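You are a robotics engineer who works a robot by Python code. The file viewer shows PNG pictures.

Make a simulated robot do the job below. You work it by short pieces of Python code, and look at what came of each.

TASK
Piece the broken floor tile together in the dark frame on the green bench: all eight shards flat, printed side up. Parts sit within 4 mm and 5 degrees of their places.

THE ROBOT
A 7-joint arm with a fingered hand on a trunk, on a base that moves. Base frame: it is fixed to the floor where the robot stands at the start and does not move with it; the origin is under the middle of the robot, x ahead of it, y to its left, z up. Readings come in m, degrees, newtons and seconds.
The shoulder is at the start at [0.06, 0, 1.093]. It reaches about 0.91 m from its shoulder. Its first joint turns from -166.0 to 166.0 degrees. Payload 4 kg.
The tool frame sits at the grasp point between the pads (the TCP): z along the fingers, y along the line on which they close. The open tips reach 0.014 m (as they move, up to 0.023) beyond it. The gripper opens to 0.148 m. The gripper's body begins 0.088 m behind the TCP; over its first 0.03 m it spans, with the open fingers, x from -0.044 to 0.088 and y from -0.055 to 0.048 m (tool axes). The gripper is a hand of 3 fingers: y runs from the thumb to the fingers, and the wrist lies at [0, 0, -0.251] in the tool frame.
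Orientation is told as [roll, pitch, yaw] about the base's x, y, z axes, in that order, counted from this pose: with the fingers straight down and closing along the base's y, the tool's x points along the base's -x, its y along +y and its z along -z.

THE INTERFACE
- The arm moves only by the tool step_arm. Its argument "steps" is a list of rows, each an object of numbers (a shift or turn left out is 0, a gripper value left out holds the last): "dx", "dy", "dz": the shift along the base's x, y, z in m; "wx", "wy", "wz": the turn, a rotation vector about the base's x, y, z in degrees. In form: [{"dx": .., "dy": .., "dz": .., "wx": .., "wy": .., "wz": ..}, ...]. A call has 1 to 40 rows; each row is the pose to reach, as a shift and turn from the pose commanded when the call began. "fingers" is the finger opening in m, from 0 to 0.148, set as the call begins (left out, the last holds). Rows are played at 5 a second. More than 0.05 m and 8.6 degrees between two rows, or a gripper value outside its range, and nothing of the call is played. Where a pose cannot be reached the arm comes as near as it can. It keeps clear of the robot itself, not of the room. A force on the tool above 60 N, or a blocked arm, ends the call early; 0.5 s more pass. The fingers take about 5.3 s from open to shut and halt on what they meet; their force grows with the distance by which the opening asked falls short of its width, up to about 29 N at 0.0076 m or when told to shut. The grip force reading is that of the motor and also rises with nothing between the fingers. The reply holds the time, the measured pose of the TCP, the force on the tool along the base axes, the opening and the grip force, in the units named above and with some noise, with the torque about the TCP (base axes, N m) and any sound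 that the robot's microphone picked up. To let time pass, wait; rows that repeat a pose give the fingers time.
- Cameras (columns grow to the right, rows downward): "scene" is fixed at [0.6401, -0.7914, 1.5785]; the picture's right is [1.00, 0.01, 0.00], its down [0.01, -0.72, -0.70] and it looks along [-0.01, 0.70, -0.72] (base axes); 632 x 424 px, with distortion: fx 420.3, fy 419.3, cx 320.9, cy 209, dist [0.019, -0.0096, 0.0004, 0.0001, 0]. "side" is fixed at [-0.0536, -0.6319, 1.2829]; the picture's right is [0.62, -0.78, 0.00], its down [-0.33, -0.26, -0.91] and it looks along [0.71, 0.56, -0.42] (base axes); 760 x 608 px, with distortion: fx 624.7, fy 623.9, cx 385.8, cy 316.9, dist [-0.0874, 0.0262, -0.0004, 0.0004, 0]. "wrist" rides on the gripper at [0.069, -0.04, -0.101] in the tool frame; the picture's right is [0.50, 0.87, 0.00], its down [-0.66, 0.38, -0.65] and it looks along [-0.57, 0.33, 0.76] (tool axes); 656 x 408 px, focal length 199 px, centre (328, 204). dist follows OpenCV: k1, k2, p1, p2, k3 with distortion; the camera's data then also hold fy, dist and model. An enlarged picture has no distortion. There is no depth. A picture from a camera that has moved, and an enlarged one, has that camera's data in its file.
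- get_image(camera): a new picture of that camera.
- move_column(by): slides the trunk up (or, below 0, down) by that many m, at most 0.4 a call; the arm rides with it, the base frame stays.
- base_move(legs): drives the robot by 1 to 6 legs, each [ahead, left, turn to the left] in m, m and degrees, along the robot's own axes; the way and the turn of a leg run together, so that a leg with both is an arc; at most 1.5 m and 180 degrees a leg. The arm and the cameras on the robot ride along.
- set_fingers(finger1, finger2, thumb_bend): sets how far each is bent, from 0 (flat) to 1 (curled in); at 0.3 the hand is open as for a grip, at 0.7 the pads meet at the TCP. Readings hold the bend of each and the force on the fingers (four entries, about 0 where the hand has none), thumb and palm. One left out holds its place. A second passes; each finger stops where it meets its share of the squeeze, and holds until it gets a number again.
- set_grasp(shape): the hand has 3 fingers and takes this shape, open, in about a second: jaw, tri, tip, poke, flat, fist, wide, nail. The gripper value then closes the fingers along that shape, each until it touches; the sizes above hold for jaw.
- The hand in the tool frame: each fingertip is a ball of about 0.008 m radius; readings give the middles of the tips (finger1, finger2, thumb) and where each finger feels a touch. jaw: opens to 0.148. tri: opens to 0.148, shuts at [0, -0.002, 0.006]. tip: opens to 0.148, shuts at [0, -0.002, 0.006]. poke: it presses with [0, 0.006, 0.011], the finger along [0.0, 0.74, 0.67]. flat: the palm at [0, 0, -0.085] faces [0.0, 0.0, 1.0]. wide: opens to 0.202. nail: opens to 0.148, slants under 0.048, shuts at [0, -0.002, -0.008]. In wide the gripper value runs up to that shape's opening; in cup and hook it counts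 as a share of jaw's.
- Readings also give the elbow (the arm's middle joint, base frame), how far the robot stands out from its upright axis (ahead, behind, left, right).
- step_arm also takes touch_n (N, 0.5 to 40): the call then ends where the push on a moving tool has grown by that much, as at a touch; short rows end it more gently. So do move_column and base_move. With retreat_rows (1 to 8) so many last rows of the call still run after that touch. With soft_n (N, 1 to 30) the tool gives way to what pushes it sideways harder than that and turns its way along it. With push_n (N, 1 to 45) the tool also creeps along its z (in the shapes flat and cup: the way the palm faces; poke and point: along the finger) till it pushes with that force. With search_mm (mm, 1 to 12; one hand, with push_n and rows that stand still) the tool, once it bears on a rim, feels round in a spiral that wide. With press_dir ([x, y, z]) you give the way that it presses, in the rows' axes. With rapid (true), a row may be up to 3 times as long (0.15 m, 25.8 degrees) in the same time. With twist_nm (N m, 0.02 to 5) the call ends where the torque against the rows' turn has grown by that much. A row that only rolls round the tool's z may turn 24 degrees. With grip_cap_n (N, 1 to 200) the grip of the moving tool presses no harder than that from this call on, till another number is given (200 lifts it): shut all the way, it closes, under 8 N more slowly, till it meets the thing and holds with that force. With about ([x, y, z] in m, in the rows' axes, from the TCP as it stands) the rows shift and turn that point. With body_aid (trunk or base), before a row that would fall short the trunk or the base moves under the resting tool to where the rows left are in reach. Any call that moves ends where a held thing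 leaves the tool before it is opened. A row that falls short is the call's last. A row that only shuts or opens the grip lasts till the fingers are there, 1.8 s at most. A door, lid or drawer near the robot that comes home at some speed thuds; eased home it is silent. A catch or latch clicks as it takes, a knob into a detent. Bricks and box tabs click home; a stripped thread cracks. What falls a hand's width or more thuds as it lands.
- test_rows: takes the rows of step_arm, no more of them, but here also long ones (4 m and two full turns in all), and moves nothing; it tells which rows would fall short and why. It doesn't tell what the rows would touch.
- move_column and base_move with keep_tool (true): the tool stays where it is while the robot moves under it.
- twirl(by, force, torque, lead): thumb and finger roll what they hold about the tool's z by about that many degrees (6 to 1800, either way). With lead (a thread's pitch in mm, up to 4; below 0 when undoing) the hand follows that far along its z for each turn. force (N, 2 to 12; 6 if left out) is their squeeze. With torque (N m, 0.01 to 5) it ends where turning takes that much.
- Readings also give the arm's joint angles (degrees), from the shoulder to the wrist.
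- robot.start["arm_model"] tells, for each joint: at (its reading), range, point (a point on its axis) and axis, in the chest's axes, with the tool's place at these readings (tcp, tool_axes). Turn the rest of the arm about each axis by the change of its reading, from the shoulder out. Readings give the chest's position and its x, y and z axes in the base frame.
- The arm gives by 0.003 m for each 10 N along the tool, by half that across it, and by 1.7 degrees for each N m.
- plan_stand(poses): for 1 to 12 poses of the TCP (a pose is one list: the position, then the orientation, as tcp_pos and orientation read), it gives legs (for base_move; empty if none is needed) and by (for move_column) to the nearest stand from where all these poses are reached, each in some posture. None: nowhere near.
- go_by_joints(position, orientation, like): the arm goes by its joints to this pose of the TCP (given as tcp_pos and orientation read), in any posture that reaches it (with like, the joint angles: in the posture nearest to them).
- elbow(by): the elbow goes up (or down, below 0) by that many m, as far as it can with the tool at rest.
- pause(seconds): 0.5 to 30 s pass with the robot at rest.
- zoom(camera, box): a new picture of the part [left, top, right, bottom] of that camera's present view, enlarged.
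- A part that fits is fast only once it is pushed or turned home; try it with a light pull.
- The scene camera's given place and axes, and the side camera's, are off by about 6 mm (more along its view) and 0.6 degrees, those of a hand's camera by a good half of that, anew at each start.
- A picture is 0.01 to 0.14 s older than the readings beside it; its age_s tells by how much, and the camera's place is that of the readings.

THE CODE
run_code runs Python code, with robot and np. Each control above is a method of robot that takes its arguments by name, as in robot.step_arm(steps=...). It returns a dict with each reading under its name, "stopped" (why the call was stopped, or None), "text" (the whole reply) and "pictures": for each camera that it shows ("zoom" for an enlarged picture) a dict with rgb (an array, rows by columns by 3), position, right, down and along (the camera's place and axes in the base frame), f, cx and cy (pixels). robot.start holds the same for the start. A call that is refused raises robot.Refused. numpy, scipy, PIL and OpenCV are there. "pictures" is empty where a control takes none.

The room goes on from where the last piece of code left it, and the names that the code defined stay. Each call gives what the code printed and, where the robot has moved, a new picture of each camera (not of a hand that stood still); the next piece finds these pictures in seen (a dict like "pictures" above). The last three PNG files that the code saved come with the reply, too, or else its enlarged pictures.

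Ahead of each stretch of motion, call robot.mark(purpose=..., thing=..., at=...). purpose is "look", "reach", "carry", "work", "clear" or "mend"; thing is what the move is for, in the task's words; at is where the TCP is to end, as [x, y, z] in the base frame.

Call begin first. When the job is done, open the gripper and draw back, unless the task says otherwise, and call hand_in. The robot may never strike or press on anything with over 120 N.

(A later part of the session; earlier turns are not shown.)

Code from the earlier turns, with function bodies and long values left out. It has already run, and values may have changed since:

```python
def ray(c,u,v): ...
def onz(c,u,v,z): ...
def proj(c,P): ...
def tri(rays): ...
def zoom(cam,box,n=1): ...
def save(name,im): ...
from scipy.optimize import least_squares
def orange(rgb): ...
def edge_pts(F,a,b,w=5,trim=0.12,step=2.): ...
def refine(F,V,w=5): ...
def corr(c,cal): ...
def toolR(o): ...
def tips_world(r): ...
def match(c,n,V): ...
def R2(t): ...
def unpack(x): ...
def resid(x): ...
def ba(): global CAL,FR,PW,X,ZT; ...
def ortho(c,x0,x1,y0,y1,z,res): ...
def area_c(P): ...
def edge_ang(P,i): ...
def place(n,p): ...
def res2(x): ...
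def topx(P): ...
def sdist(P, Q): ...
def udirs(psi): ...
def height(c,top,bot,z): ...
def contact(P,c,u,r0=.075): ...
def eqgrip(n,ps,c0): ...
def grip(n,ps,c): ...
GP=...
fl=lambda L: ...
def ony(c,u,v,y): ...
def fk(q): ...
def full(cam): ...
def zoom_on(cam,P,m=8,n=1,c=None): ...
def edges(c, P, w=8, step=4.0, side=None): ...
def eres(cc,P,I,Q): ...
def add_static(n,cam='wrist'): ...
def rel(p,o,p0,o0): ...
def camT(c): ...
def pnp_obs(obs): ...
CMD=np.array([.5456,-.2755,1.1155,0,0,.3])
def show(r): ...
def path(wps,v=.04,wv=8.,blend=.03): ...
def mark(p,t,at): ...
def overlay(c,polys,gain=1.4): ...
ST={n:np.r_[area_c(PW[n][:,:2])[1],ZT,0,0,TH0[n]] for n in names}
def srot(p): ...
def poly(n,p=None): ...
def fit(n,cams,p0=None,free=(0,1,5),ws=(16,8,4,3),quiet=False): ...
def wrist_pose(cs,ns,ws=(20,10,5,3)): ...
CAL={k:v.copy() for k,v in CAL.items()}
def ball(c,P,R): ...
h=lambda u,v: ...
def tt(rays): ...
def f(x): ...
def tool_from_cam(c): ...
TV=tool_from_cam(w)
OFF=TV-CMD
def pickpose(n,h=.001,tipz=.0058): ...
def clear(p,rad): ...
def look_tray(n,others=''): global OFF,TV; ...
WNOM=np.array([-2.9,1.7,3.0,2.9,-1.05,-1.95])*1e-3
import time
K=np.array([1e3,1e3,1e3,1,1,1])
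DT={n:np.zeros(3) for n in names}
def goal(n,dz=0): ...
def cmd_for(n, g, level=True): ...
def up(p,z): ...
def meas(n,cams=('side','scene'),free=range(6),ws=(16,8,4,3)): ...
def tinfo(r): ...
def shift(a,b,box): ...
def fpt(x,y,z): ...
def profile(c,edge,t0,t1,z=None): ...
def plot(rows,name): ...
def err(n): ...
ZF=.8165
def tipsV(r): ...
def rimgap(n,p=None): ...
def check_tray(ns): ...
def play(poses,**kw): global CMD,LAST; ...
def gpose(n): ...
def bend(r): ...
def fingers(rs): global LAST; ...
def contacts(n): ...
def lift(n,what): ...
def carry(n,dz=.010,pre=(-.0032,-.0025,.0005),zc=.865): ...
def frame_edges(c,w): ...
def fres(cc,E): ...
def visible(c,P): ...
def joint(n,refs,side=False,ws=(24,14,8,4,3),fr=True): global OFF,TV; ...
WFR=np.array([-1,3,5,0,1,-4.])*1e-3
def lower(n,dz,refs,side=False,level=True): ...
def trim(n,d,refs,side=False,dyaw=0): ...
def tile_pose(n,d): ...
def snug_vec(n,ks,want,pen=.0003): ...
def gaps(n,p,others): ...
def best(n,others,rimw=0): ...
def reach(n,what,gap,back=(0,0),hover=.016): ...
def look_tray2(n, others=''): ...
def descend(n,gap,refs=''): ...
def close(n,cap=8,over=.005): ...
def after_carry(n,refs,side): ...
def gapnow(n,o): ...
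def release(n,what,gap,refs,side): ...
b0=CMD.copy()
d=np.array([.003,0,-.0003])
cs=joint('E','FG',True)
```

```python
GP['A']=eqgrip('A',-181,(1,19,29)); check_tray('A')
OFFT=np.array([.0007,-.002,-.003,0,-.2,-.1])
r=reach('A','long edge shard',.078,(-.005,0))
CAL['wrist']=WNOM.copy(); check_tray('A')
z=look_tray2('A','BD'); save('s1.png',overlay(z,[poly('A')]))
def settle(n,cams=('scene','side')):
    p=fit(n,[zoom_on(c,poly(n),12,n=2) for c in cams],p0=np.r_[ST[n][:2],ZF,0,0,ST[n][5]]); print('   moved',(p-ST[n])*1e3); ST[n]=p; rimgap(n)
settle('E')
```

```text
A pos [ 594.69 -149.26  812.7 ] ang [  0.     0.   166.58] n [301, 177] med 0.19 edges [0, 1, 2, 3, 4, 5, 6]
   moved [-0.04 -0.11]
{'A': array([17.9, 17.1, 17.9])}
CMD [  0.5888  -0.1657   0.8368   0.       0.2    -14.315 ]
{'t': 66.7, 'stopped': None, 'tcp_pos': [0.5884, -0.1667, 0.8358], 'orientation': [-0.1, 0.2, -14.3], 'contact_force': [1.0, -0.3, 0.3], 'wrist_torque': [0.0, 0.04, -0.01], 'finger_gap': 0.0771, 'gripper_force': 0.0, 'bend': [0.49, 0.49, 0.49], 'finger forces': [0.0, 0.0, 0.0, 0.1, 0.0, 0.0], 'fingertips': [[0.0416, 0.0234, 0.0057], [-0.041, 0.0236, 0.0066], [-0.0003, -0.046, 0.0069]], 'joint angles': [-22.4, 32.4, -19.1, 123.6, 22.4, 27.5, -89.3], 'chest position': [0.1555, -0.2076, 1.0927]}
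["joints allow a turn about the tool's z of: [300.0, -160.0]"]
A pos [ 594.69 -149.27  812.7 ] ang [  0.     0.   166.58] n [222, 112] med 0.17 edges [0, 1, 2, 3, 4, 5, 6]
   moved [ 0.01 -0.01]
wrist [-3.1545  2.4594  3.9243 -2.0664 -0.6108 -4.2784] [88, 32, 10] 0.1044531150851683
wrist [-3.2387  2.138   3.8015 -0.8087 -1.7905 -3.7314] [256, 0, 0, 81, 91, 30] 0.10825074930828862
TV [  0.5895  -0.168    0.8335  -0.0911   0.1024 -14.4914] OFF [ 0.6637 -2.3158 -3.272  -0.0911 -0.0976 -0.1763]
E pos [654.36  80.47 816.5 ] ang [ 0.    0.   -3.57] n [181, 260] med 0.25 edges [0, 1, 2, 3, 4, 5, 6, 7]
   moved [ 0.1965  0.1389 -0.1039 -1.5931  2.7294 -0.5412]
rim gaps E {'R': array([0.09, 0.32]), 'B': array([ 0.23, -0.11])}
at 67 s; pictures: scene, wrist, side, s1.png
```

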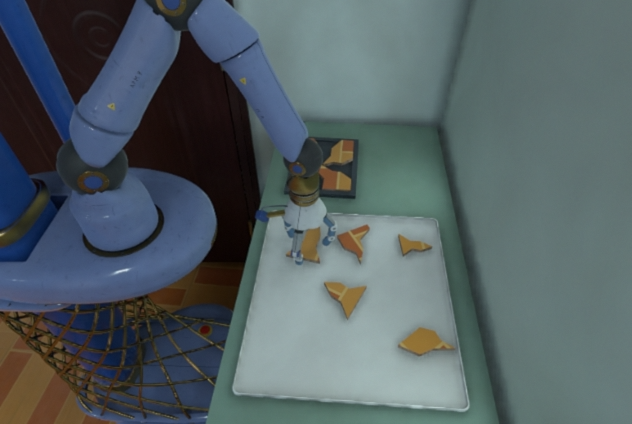

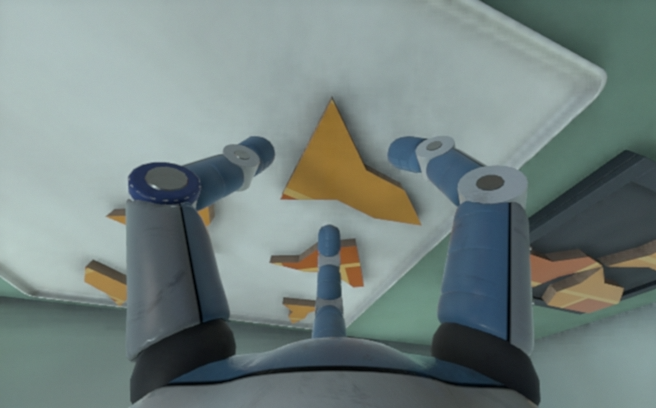

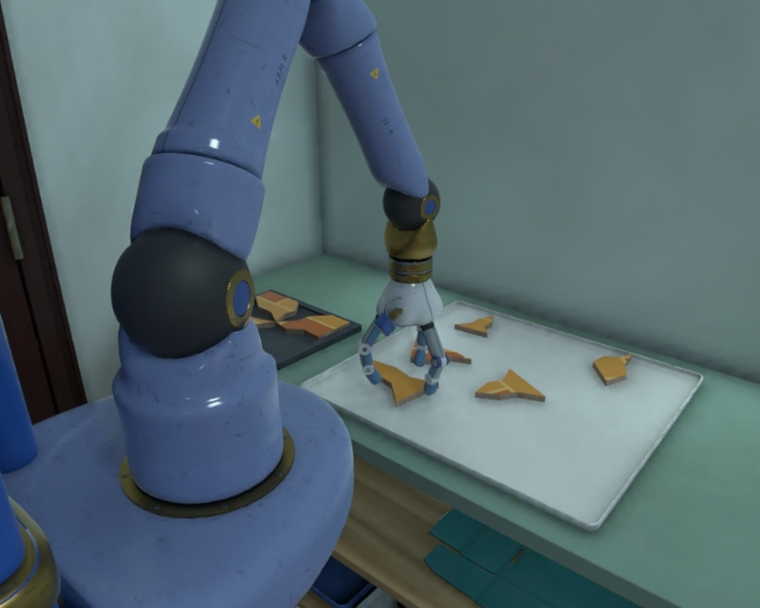

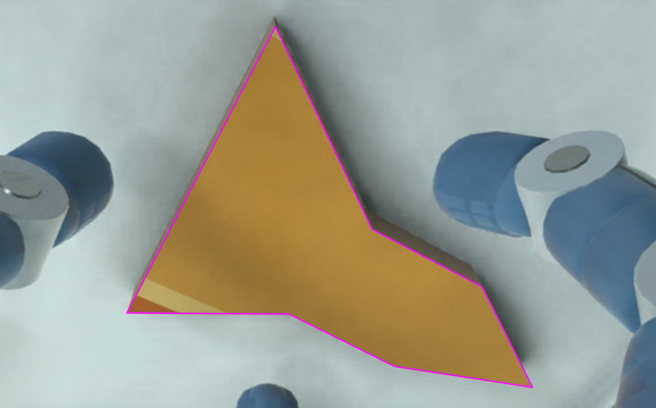

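```python
settle('F'); settle('G',('scene',)); 
e=descend('A',.056,'BD')
if np.abs(e[:2]).max()<1.5 and -.7<e[2]<.6: close('A')
```

```text
F pos [675.03 204.27 816.5 ] ang [ 0.    0.   -3.17] n [176, 266] med 0.34 edges [0, 1, 2, 3, 4, 5, 6, 7]
   moved [-0.0022 -0.1017  0.      0.      0.     -0.9496]
rim gaps F {'R': array([ 0.88, -0.07]), 'T': array([ 0.1 , -0.21])}
G pos [578.37 214.22 816.5 ] ang [ 0.    0.   -2.76] n [15] med 0.04 edges [0, 7]
   moved [0.2598 0.0871 0.     0.     0.     3.7323]
rim gaps G {'L': array([ 0.95, -0.49]), 'T': array([0.11, 0.74])}
CMD [  0.5889  -0.1654   0.8211   0.0911   0.0976 -14.2394]
{'t': 68.1, 'stopped': None, 'tcp_pos': [0.5886, -0.1662, 0.8212], 'orientation': [-0.1, 0.2, -14.3], 'contact_force': [0.2, 0.2, -0.3], 'wrist_torque': [0.01, -0.05, -0.05], 'finger_gap': 0.0543, 'gripper_force': 0.1, 'bend': [0.56, 0.55, 0.56], 'finger forces': [0.0, 0.1, 0.0, 0.1, 0.0, 0.1], 'fingertips': [[0.0296, 0.0171, 0.0055], [-0.0307, 0.0181, 0.006], [-0.0008, -0.0364, 0.0067]], 'joint angles': [-20.9, 34.6, -17.3, 123.5, 23.4, 25.2, -90.3], 'chest position': [0.1554, -0.2076, 1.0927]}
["joints allow a turn about the tool's z of: [300.0, -160.0]"]
wrist [-2.3183  1.1835  3.6716 -0.9926  0.6155 -7.0685] [263, 0, 0, 85, 87, 60] 0.1157885576522979
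TV [  0.5896  -0.1678   0.8177  -0.0893   0.0028 -14.4381] OFF [ 0.7437 -2.4341 -3.3446 -0.1804 -0.0948 -0.1987]
off [ 0.08   -0.1183 -0.0726 -0.0893  0.0028 -0.0223]
contact r [29.2616 29.0756 29.025 ] ang [-1. -0.  1.] to vertex [ 9.5  5.3 40.4]
CMD [  0.5889  -0.1654   0.8211   0.0911   0.0976 -14.2394]
{'t': 69.2, 'stopped': None, 'tcp_pos': [0.5889, -0.1661, 0.821], 'orientation': [-0.1, 0.2, -14.3], 'contact_force': [-0.1, 0.0, 0.0], 'wrist_torque': [-0.02, -0.01, 0.02], 'finger_gap': 0.0451, 'gripper_force': 7.9, 'bend': [0.59, 0.59, 0.58], 'finger forces': [5.6, 6.3, 0.0, 0.0, 6.1, 0.0], 'fingertips': [[0.0263, 0.0148, 0.0053], [-0.0249, 0.0151, 0.0046], [-0.0008, -0.0284, 0.005]], 'joint angles': [-20.9, 34.7, -17.3, 123.4, 23.4, 25.2, -90.3], 'chest position': [0.1555, -0.2076, 1.0927]}
['mean force: [0.27, 0.11, -0.01]', 'touch: [[0.0205, 0.0122, 0.0055], [-0.0201, 0.0114, 0.0057], [0.0002, -0.0229, 0.0055]]', "joints allow a turn about the tool's z of: [300.0, -160.0]"]
  tip r 30.2 z 5.3  touch dr -6.3 z 5.5
  tip r 29.1 z 4.6  touch dr -6.0 z 5.7
  tip r 28.4 z 5.0  touch dr -5.5 z 5.5
A pos [ 594.49 -148.57  812.58] ang [  0.06  -0.01 166.41] n [141, 87] med 0.11 edges [0, 1, 2, 3, 4, 5]
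moved [-0.2092  0.7019 -0.1114  1.0049 -0.1554 -3.0244]
wrist [-2.2684  0.7599  3.9993 -4.3871  1.5767 -7.9328] [233] 0.08267782192266337
TV [  0.59    -0.1676   0.8172   0.0017  -0.1511 -14.3862] OFF [ 1.108  -2.1616 -3.8295 -0.0894 -0.2487 -0.1467]
contact r [30.0224 28.5855 28.7385] ang [-2. -0.  1.] to vertex [ 9.5  5.8 39.5]
at 69 s; pictures: scene, wrist, side, s1.png, s2.png
```

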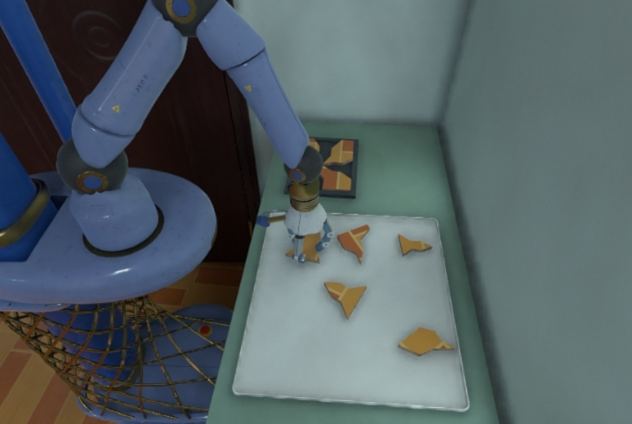

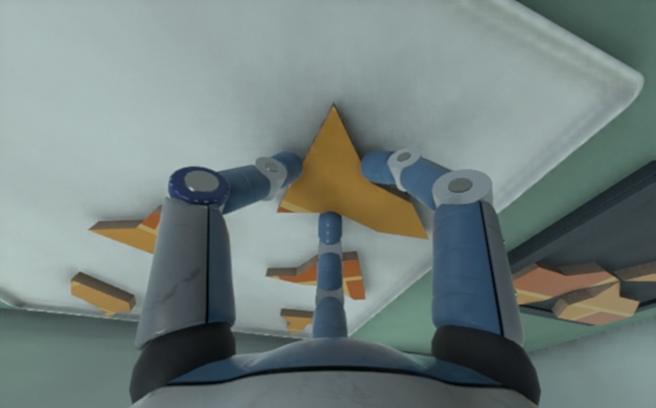

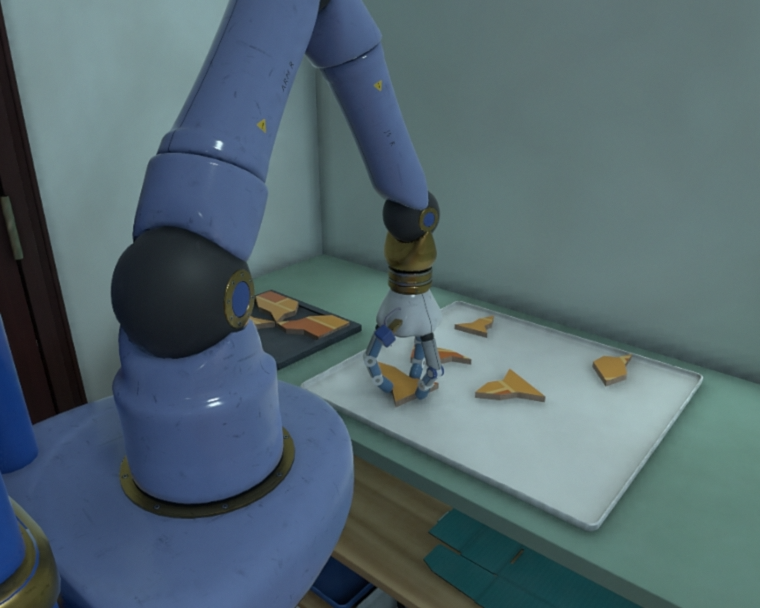

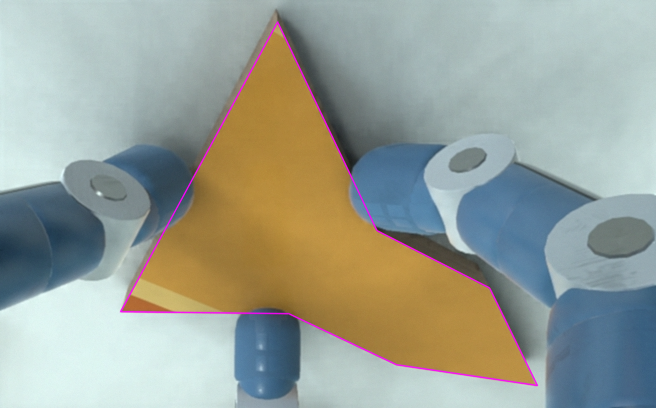

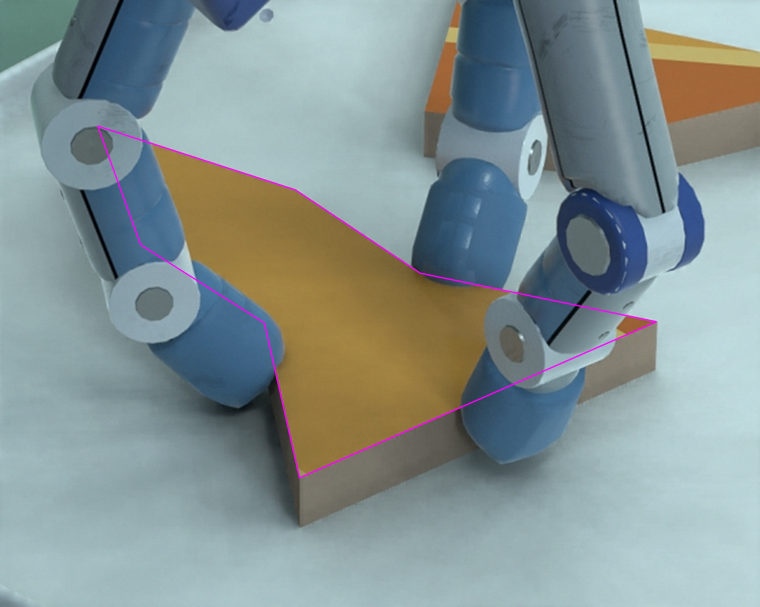

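```python
ST['G']=np.array([.57811,.21413,ZF,0,0,np.radians(-2.975)])
DT['A']=best('A','FGE')
if lift('A','long edge shard'):
    z=look_tray('A'); print('top in tool',(TV[2]-ST['A'][2])*1e3)
    if carry('A',dz=.016,pre=(-.002,-.002,0)):
        cs=after_carry('A','FGE',False)
```

```text
best A [ 0.05 -0.09] 0.51 {'rim': np.float64(0.76), 'F': np.float64(0.94), 'G': np.float64(0.87), 'E': np.float64(2.86)}
CMD [  0.5889  -0.1654   0.8401   0.0911   0.0976 -14.2394]
{'t': 70.3, 'stopped': None, 'tcp_pos': [0.5882, -0.1663, 0.8398], 'orientation': [-0.1, 0.2, -14.3], 'contact_force': [-0.1, -0.9, -1.5], 'wrist_torque': [-0.02, -0.01, -0.03], 'finger_gap': 0.0451, 'gripper_force': 8.6, 'bend': [0.59, 0.59, 0.58], 'finger forces': [5.7, 6.1, 0.1, 0.0, 6.2, 0.0], 'fingertips': [[0.0263, 0.0148, 0.0053], [-0.0249, 0.0151, 0.0046], [-0.0008, -0.0284, 0.005]], 'joint angles': [-22.3, 31.7, -19.1, 123.6, 21.5, 28.0, -88.7], 'chest position': [0.1553, -0.2077, 1.0927]}
['touch: [[0.0215, 0.0123, 0.006], [-0.0199, 0.0115, 0.0055], [0.0001, -0.0229, 0.0057]]', "joints allow a turn about the tool's z of: [300.0, -160.0]"]
  tip r 30.2 z 5.3  touch dr -5.4 z 6.0
  tip r 29.1 z 4.6  touch dr -6.1 z 5.5
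  tip r 28.4 z 5.0  touch dr -5.5 z 5.7
A pos [ 594.39 -148.87  831.52] ang [ -0.3    0.3  166.56] n [137, 91] med 0.11 edges [0, 1, 2, 3, 4, 5]
lifted [-0.0943 -0.2995 18.9309 -6.3065  5.3492  2.5618]
wrist [-3.1165  1.4533  6.0674 -2.36    0.992  -6.8108] [240] 0.0889253035248317
TV [  0.5898  -0.1679   0.8366  -0.0449  -0.0024 -14.2895] OFF [ 0.9303 -2.5517 -3.4544 -0.1359 -0.1    -0.0501]
top in tool 5.101974037928891
CMD [   0.6261    0.2418    0.8409    0.4587   -0.1161 -184.0893]
{'t': 75.8, 'stopped': None, 'tcp_pos': [0.626, 0.2398, 0.8401], 'orientation': [0.5, -0.3, 176.1], 'contact_force': [0.8, 0.2, -1.2], 'wrist_torque': [0.0, -0.03, -0.02], 'finger_gap': 0.0451, 'gripper_force': 8.0, 'bend': [0.59, 0.59, 0.58], 'finger forces': [5.6, 6.1, 0.1, 0.0, 6.3, 0.0], 'fingertips': [[0.0263, 0.0148, 0.0053], [-0.0249, 0.0151, 0.0046], [-0.0008, -0.0284, 0.005]], 'joint angles': [-70.0, 71.6, -52.7, 59.3, 52.8, 71.0, 117.7], 'chest position': [0.1554, -0.2074, 1.093]}
['touch: [[0.0208, 0.012, 0.0064], [-0.0202, 0.0128, 0.0064], [0.0008, -0.0228, 0.0067]]', "joints allow a turn about the tool's z of: [60.0, -330.0]"]
  tip r 30.2 z 5.3  touch dr -6.2 z 6.4
  tip r 29.1 z 4.6  touch dr -5.2 z 6.4
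  tip r 28.4 z 5.0  touch dr -5.6 z 6.7
A pos [626.12 221.94 832.5 ] ang [ 0.    0.   -3.17] n [102] med 0.11 edges [0, 1, 3, 5, 6]
wrist [  1.2282   0.4755   1.3507  14.0737 -14.8426 -16.7297] [69] 0.1664142990853154
wrist [-0.3734 -2.0853  2.6616  3.2682 -4.9879 -4.6899] [174] 0.09139696702811564
TV [   0.6271    0.2415    0.837     0.262    -0.4046 -184.1669] OFF [ 1.0033 -0.3271 -3.9513 -0.1967 -0.2885 -0.0775]
joint [(147, 0.1), (98, 0.14), (152, 0.4), (111, 0.08), (158, 0.07), 0, (71, 0.08), (25, 0.17), (71, 0.09)] ['F', 'G', 'E'] wrist [-0.1498 -1.1649  1.9969  3.5912 -0.3977 -5.6254]
TV [   0.6272    0.2407    0.8381    0.3929   -0.3074 -183.9537] OFF [ 1.1616 -1.1324 -2.8632 -0.0658 -0.1913  0.1357]
err A [-1.7  -0.53 16.69] [-0.13  0.16  0.21]
rim gaps A {'T': array([2.32, 1.25])}
at 76 s; pictures: scene, wrist, side, s1.png, s2.png
```

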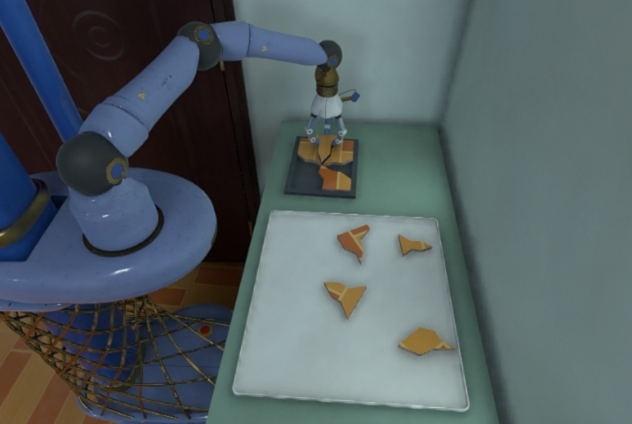

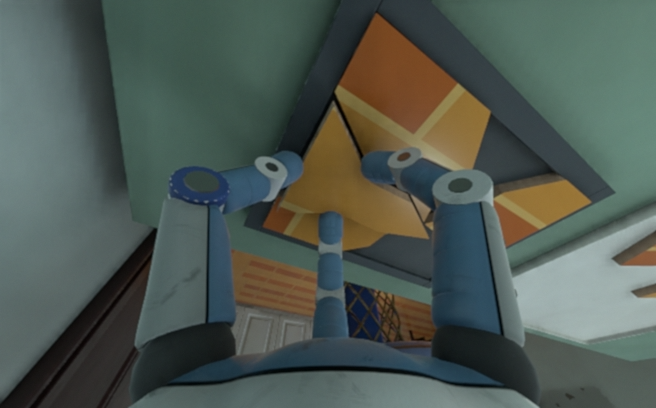

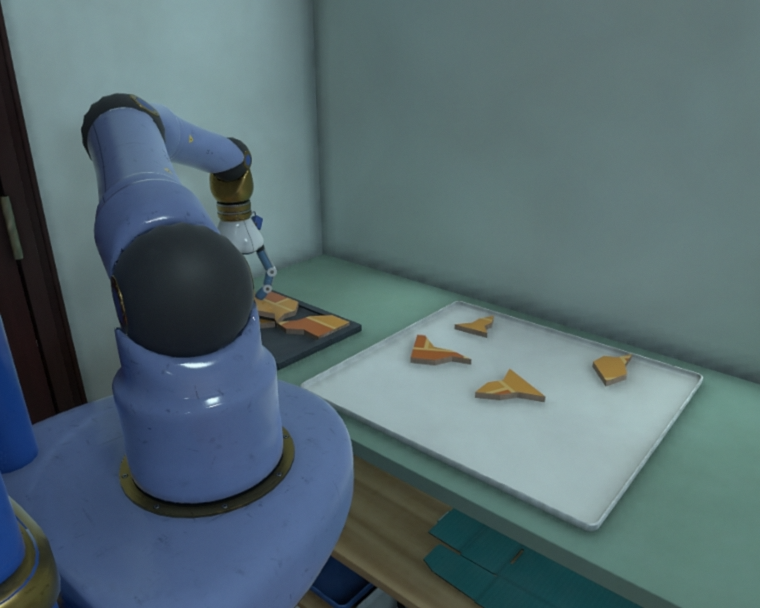

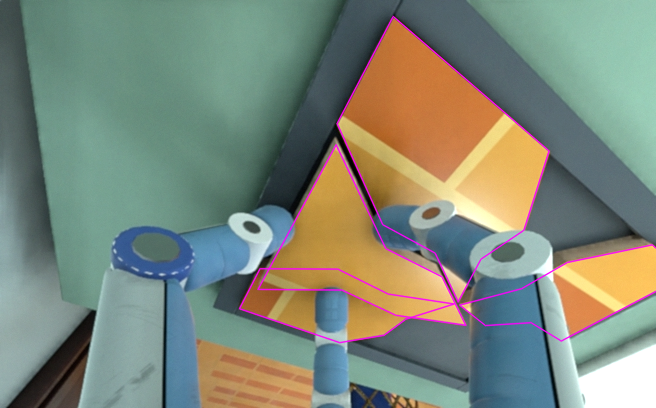

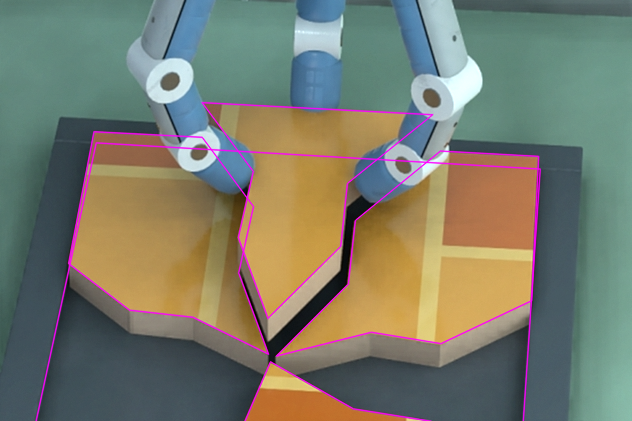

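```python
def joint(n,refs,side=False,ws=(14,8,4,3),flat=False):
    global TV,OFF
    c=full('wrist'); cw=zoom_on('wrist',poly(n),20,c=c); fx=[zoom_on('scene',poly(n),12,n=2)]+([zoom_on('side',poly(n),12)] if side else [])
    rf=[(m,zoom_on('wrist',poly(m),15,c=c)) for m in refs if visible(c,poly(m))]; fs=zoom('scene',[270,132,375,202],2); rf+=[(m,fs) for m in refs]
    qs=[zoom('wrist',b) for b in ([0,0,328,204],[328,0,656,204],[0,150,328,354],[328,150,656,354])]
    pri=np.array([ST[m][[0,1,5]] for m in refs]).ravel(); y=pri.copy(); sg=np.tile([.0001,.0001,.001],len(refs))
    def poses(x): 
        d={m:np.r_[x[12+3*i:14+3*i],ZF,0,0,x[14+3*i]] for i,m in enumerate(refs)}; d[n]=x[:6].copy(); return d
    for w in ws:
        D=[(k,n,*edges(k,poly(n),w)) for k in [cw]+fx]+[(k,m,*edges(k,poly(m),w if k['cam']=='wrist' else 3)) for m,k in rf]
        E=[(k,frame_edges(k,max(3,w*.7))) for k in qs]
        def f(x,split=False):
            cal=dict(CAL,wrist=x[6:12]); P={m:poly(m,p) for m,p in poses(x).items()}
            r=[eres(corr(k,cal),P[m],I,Q)*(.8 if k['cam']!='wrist' else .7) if len(I) else np.zeros(0) for k,m,I,Q in D]+[fres(corr(k,cal),e)*.3 if len(e) else np.zeros(0) for k,e in E]
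            return r if split else np.concatenate(r+[(x[6:12]-WFR)/.01,np.tile((x[12:]-pri)/sg*.1,20)])
        s=least_squares(f,np.r_[ST[n],CAL['wrist'],y],x_scale=.001,loss='cauchy',f_scale=w/7,max_nfev=15); ST.update(poses(s.x)); CAL['wrist']=s.x[6:12].copy(); y=s.x[12:]
    print('joint',[(d[1]+d[0]['cam'][:2],len(v),round(float(np.median(np.abs(v))),2)) for d,v in zip(D,f(s.x,True)) if len(v)],'refs moved',np.round((y-pri).reshape(-1,3)*[1e3,1e3,57.3],2).tolist())
    TV=tool_from_cam(cw); OFF=TV-CMD; print('TV',TV,'OFF',OFF*K,'top in tool %.2f'%((TV[2]-ST[n][2])*1e3)); err(n); rimgap(n); gapnow(n,refs); return [cw]+fx
t=time.time(); cs=joint('A','FGE',ws=(8,4,3)); print(time.time()-t)
DT['A']=best('A','FGE')
cs=lower('A',.0105,'FGE'); DT['A']=best('A','FGE'); err('A')
save('s1.png',overlay(cs[0],[poly('A')],1.6)); save('s2.png',overlay(cs[1],[],1.8))
```

```text
joint [('Awr', 150, 0.08), ('Asc', 98, 0.1), ('Fwr', 148, 0.06), ('Gwr', 111, 0.06), ('Ewr', 161, 0.06), ('Fsc', 108, 0.2), ('Gsc', 79, 0.13), ('Esc', 127, 0.11)] refs moved [[-0.12, -0.12, -0.01], [-0.01, 0.14, 0.0], [0.04, 0.14, 0.0]]
TV [   0.6272    0.2408    0.838     0.4103   -0.3133 -183.9314] OFF [ 1.0921 -1.0254 -2.9332 -0.0484 -0.1972  0.1579] top in tool 4.83
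err A [-1.72 -0.45 16.67] [-0.18  0.21  0.29]
rim gaps A {'T': array([2.29, 1.1 ])}
gaps A {'rim': 1.1, 'F': 1.97, 'G': -0.91, 'E': 2.38}
6.816715478897095
best A [ 0.05 -0.05] 0.5 {'rim': np.float64(0.74), 'F': np.float64(0.93), 'G': np.float64(0.83), 'E': np.float64(2.75)}
CMD [   0.6279    0.2423    0.8348    0.2637    0.0828 -184.3896]
{'t': 76.7, 'stopped': None, 'tcp_pos': [0.6287, 0.2418, 0.8349], 'orientation': [0.6, 0.2, 175.5], 'contact_force': [-0.1, 0.5, -1.0], 'wrist_torque': [0.0, 0.02, 0.03], 'finger_gap': 0.0451, 'gripper_force': 8.2, 'bend': [0.59, 0.59, 0.58], 'finger forces': [5.5, 6.3, 0.0, 0.0, 6.2, 0.0], 'fingertips': [[0.0263, 0.0148, 0.0053], [-0.0249, 0.0151, 0.0046], [-0.0008, -0.0284, 0.005]], 'joint angles': [-69.8, 72.4, -52.6, 58.7, 53.0, 70.3, 118.5], 'chest position': [0.1556, -0.2073, 1.093]}
['touch: [[0.0211, 0.0121, 0.0064], [-0.02, 0.0126, 0.0061], [0.0, -0.0234, 0.0051]]', "joints allow a turn about the tool's z of: [60.0, -330.0]"]
  tip r 30.2 z 5.3  touch dr -5.9 z 6.4
  tip r 29.1 z 4.6  touch dr -5.5 z 6.1
  tip r 28.4 z 5.0  touch dr -5.0 z 5.1
joint [('Awr', 151, 0.08), ('Asc', 105, 0.09), ('Fwr', 139, 0.07), ('Gwr', 122, 0.05), ('Ewr', 158, 0.07), ('Fsc', 98, 0.16), ('Gsc', 81, 0.13), ('Esc', 127, 0.12)] refs moved [[0.05, -0.0, 0.01], [0.01, 0.07, 0.02], [-0.01, 0.01, -0.0]]
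TV [   0.6296    0.2423    0.8319    0.3213    0.2173 -184.4113] OFF [ 1.7408  0.0211 -2.9001  0.0575  0.1344 -0.0217] top in tool 4.76
err A [ 0.68  1.11 10.67] [-0.12 -0.31 -0.18]
rim gaps A {'T': array([ 0.21, -0.28])}
gaps A {'rim': -0.28, 'F': 0.72, 'G': 1.49, 'E': 3.94}
best A [ 0.09 -0.06] 0.51 {'rim': np.float64(0.74), 'F': np.float64(0.92), 'G': np.float64(0.84), 'E': np.float64(2.74)}
err A [ 0.64  1.12 10.67] [-0.12 -0.31 -0.19]
at 77 s; pictures: scene, wrist, side, s1.png, s2.png
```

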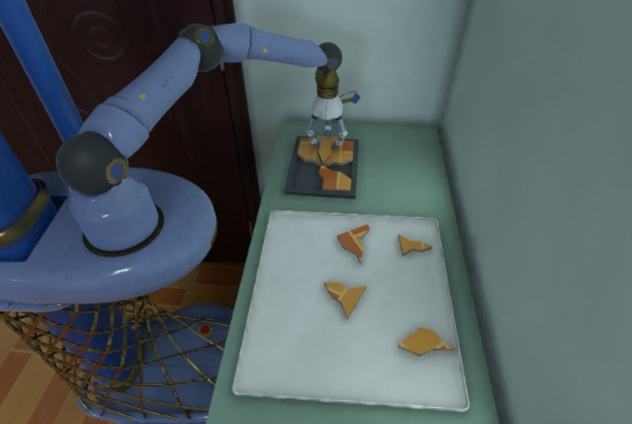

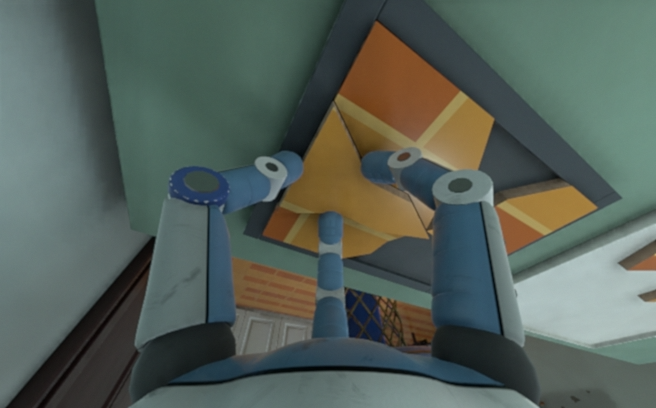

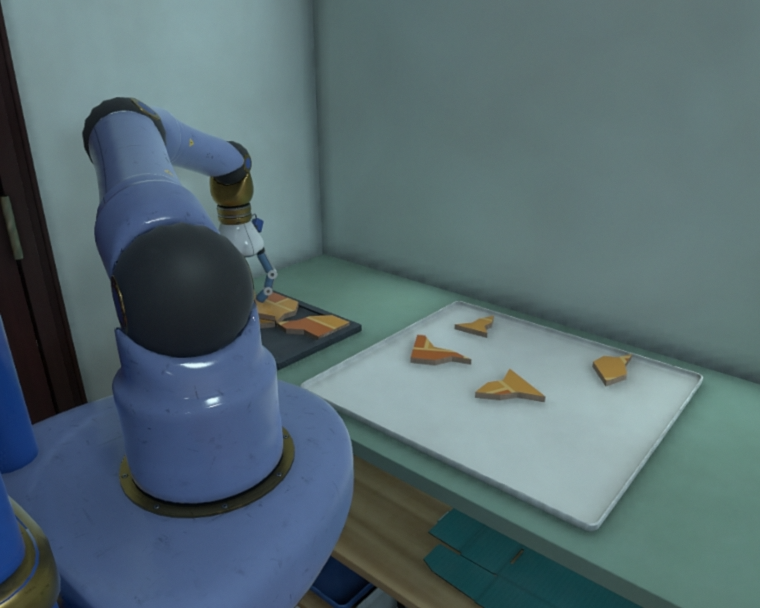

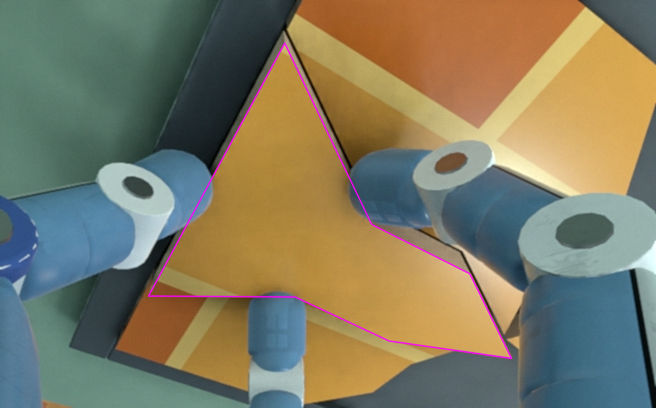

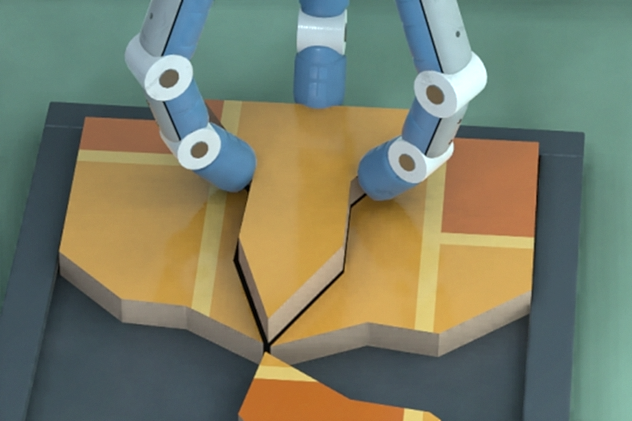

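```python
cs=trim('A',[-.6,-1.1,-.3],'FGE'); save('s1.png',overlay(cs[0],[poly('A')],1.6))
```

```text
CMD [   0.6273    0.2412    0.8345    0.2637    0.0828 -184.3896]
{'t': 77.2, 'stopped': None, 'tcp_pos': [0.6289, 0.2403, 0.8327], 'orientation': [0.5, 0.2, 175.6], 'contact_force': [0.3, -0.1, -0.9], 'wrist_torque': [0.03, 0.0, -0.01], 'finger_gap': 0.0451, 'gripper_force': 7.8, 'bend': [0.59, 0.59, 0.58], 'finger forces': [5.6, 6.2, 0.0, 0.0, 6.2, 0.0], 'fingertips': [[0.0263, 0.0148, 0.0053], [-0.0249, 0.0151, 0.0046], [-0.0008, -0.0284, 0.005]], 'joint angles': [-70.1, 72.1, -52.5, 59.7, 53.0, 69.8, 118.0], 'chest position': [0.1554, -0.2074, 1.093]}
['touch: [[0.0212, 0.0126, 0.0065], [-0.02, 0.012, 0.0058], [0.0003, -0.0221, 0.0054]]', "joints allow a turn about the tool's z of: [60.0, -330.0]"]
  tip r 30.2 z 5.3  touch dr -5.5 z 6.5
  tip r 29.1 z 4.6  touch dr -5.8 z 5.8
  tip r 28.4 z 5.0  touch dr -6.3 z 5.4
joint [('Awr', 151, 0.07), ('Asc', 101, 0.1), ('Fwr', 142, 0.1), ('Gwr', 125, 0.06), ('Ewr', 161, 0.07), ('Fsc', 103, 0.13), ('Gsc', 78, 0.09), ('Esc', 127, 0.12)] refs moved [[-0.01, -0.01, 0.01], [-0.02, 0.0, -0.01], [0.01, 0.0, 0.0]]
TV [   0.6291    0.2412    0.8309    0.2933    0.2274 -184.3966] OFF [ 1.7907  0.0499 -3.6043  0.0296  0.1446 -0.007 ] top in tool 4.85
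err A [0.05 0.03 9.58] [-0.1  -0.36 -0.21]
rim gaps A {'T': array([1.32, 0.86])}
gaps A {'rim': 0.86, 'F': 0.68, 'G': 0.67, 'E': 2.77}
at 77 s; pictures: scene, wrist, side, s1.png
```

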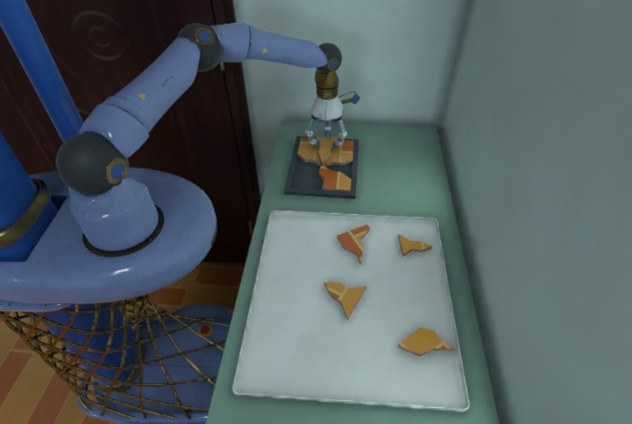

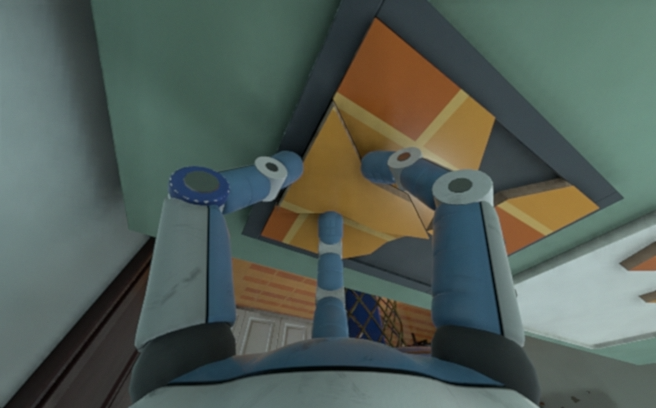

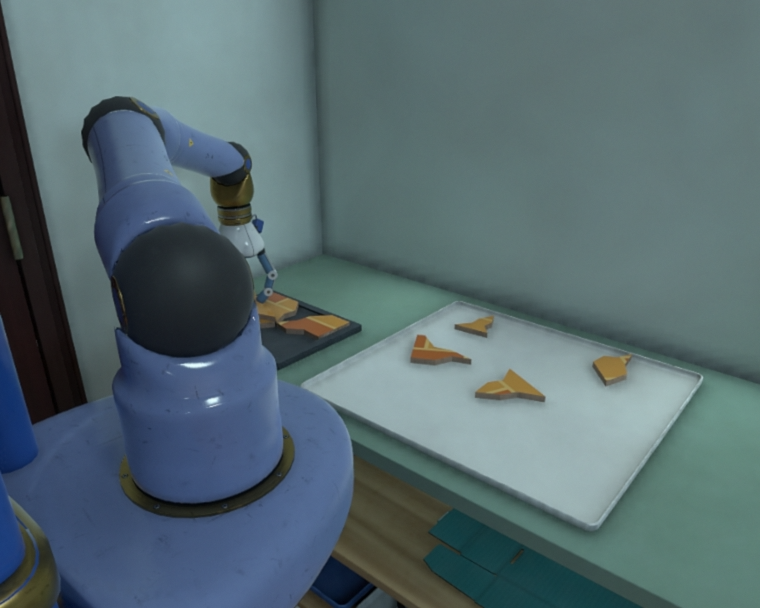

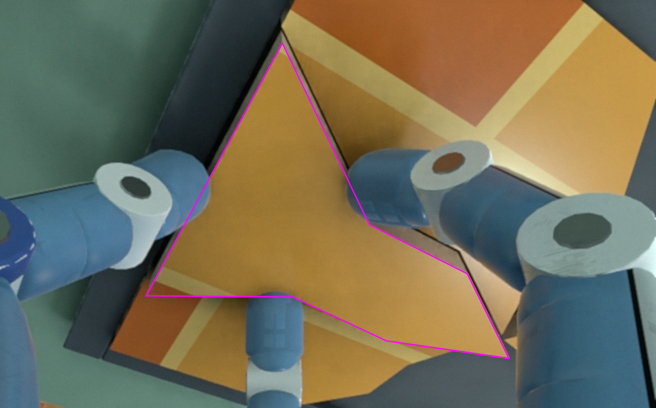

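```python
release('A','long edge shard',.053,'FGE',False)
```

```text
CMD [   0.6273    0.2412    0.8345    0.2637    0.0828 -184.3896]
{'t': 78.3, 'stopped': None, 'tcp_pos': [0.6289, 0.2402, 0.8331], 'orientation': [0.6, 0.2, 175.6], 'contact_force': [-1.2, 0.8, 0.2], 'wrist_torque': [0.01, 0.03, 0.01], 'finger_gap': 0.0533, 'gripper_force': 0.2, 'bend': [0.56, 0.56, 0.56], 'finger forces': [0.1, 0.1, 0.1, 0.0, 0.1, 0.1], 'fingertips': [[0.0295, 0.0171, 0.0061], [-0.0287, 0.0166, 0.0062], [-0.0001, -0.034, 0.0052]], 'joint angles': [-70.1, 72.1, -52.5, 59.6, 53.0, 69.9, 118.1], 'chest position': [0.1554, -0.2074, 1.093]}
['mean force: [0.1, 0.11, -0.19]', "joints allow a turn about the tool's z of: [60.0, -330.0]"]
joint [('Awr', 146, 0.07), ('Asc', 81, 0.06), ('Fwr', 143, 0.13), ('Gwr', 167, 0.05), ('Ewr', 161, 0.09), ('Fsc', 82, 0.11), ('Gsc', 72, 0.15), ('Esc', 127, 0.12)] refs moved [[0.01, -0.0, 0.01], [0.05, -0.02, -0.01], [0.0, -0.01, 0.0]]
TV [   0.6289    0.2407    0.8314    0.3382    0.2585 -184.3762] OFF [ 1.5847 -0.4465 -3.1164  0.0745  0.1757  0.0134] top in tool 14.90
err A [-0.4  -0.2   0.01] [-0.13 -0.09  0.36]
rim gaps A {'T': array([1.98, 0.69])}
gaps A {'rim': 0.69, 'F': 0.93, 'G': 0.36, 'E': 2.51}
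release shift [-0.4457 -0.2358 -9.5652] [-0.0228  0.2714  0.5702] hand [-0.206  -0.4964  0.4879  0.0449  0.0311  0.0204]
gaps A {'rim': 0.69, 'F': 0.93, 'G': 0.36, 'E': 2.51}
at 78 s; pictures: scene, wrist, side, s1.png, s2.png
```

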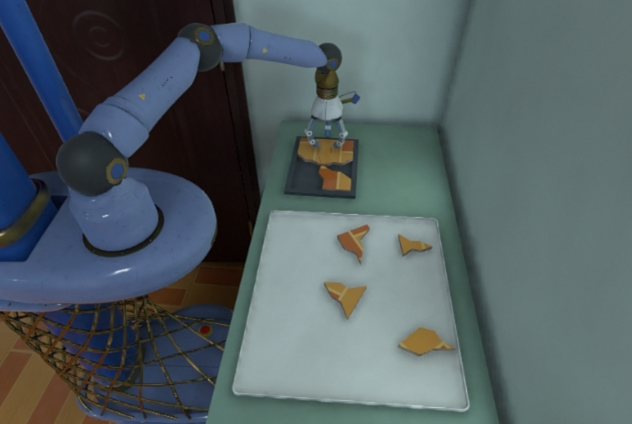

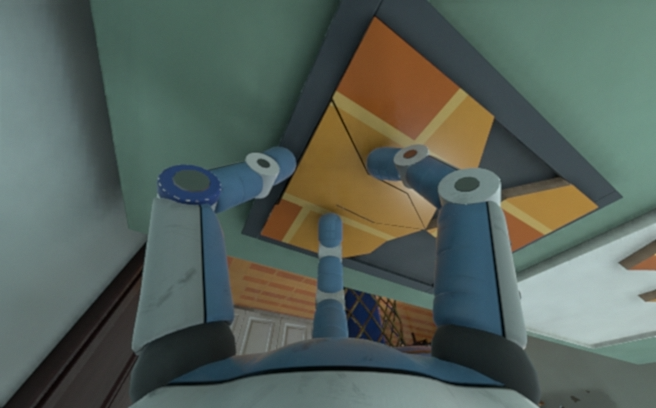

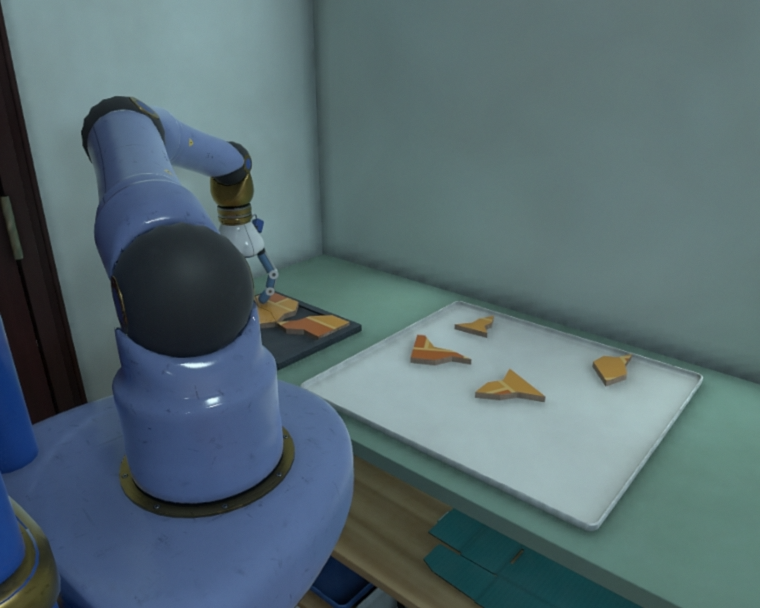

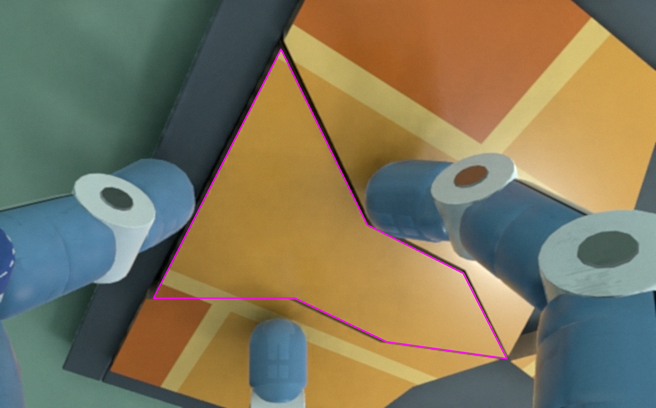

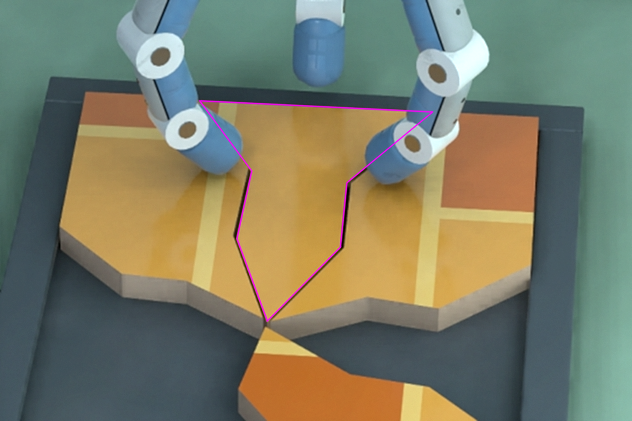

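```python
ST['A'][2:5]=[ZF,0,0]
GP['B']=eqgrip('B',6,(11,-3,31)); check_tray('B')
OFFT=np.array([.0007,-.003,-.0028,0,-.2,-.1])
r=reach('B','fourth corner shard',.060)
CAL['wrist']=WNOM.copy(); check_tray('B')
z=look_tray2('B','D'); save('s1.png',overlay(z,[poly('B')]))
if np.abs(OFF-OFFT)[:3].max()<.003 and np.abs(OFF[3:]).max()<.7:
    e=descend('B',.060,'D')
    if np.abs(e[:2]).max()<1.2 and -.7<e[2]<.3: close('B')
```

```text
B pos [ 702.55 -131.08  812.7 ] ang [   0.      0.   -152.28] n [279, 163] med 0.07 edges [0, 1, 2, 3, 4, 5, 6, 7]
   moved [-0.03 -0.07]
{'B': array([6. , 6.8, 6.8])}
CMD [   0.69     -0.1307    0.8366    0.        0.2    -146.1847]
{'t': 81.3, 'stopped': None, 'tcp_pos': [0.692, -0.1327, 0.836], 'orientation': [-0.2, 0.3, -146.2], 'contact_force': [-0.5, 0.7, -0.7], 'wrist_torque': [-0.02, 0.0, 0.02], 'finger_gap': 0.0608, 'gripper_force': 0.1, 'bend': [0.54, 0.54, 0.53], 'finger forces': [0.0, 0.0, 0.0, 0.1, 0.0, 0.0], 'fingertips': [[0.0332, 0.019, 0.006], [-0.033, 0.0188, 0.0061], [-0.0003, -0.0383, 0.0057]], 'joint angles': [-42.0, 53.0, -47.3, 99.9, 50.0, 50.3, 28.4], 'chest position': [0.1555, -0.2075, 1.093]}
["joints allow a turn about the tool's z of: [150.0, -280.0]"]
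B pos [ 702.56 -131.06  812.7 ] ang [   0.      0.   -152.29] n [232, 116] med 0.07 edges [0, 1, 2, 3, 4, 5, 6, 7]
   moved [0.01 0.01]
wrist [ 1.3363  2.8425  3.8456 -2.548  -2.441  -8.6358] [83, 31] 0.17223865029211516
wrist [ 0.7978  3.0152  3.9792  1.9309 -1.8018 -5.8952] [197, 0, 0, 244] 0.14043751091464673
TV [   0.6916   -0.1349    0.8347   -0.2322    0.1984 -146.298 ] OFF [ 1.6201 -4.1965 -1.9399 -0.2322 -0.0016 -0.1134]
CMD [   0.689    -0.1295    0.8197    0.2322    0.0016 -146.1797]
{'t': 82.7, 'stopped': None, 'tcp_pos': [0.6892, -0.1305, 0.8192], 'orientation': [0.4, 0.0, -146.2], 'contact_force': [-0.3, 0.0, -0.5], 'wrist_torque': [-0.02, 0.03, 0.0], 'finger_gap': 0.0608, 'gripper_force': 0.0, 'bend': [0.54, 0.54, 0.53], 'finger forces': [0.0, 0.0, 0.0, 0.0, 0.0, 0.1], 'fingertips': [[0.0332, 0.019, 0.006], [-0.033, 0.0188, 0.0061], [-0.0003, -0.0383, 0.0057]], 'joint angles': [-41.8, 54.7, -45.8, 100.1, 51.2, 48.2, 28.2], 'chest position': [0.1555, -0.2075, 1.093]}
["joints allow a turn about the tool's z of: [150.0, -280.0]"]
wrist [ 1.088   0.3424  5.0317  0.3565 -2.7174 -6.446 ] [209, 0, 0, 249] 0.14685260323940202
TV [   0.6896   -0.1322    0.8164    0.2432   -0.0499 -146.3586] OFF [ 0.5228 -2.7658 -3.3736  0.011  -0.0516 -0.1789]
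off [-1.0972  1.4307 -1.4337  0.2432 -0.0499 -0.0655]
contact r [32.4856 31.9651 29.3953] ang [-39.  -4.  -6.] to vertex [ 3.2  0.  16.1]
at 83 s; pictures: scene, wrist, side, s1.png
```

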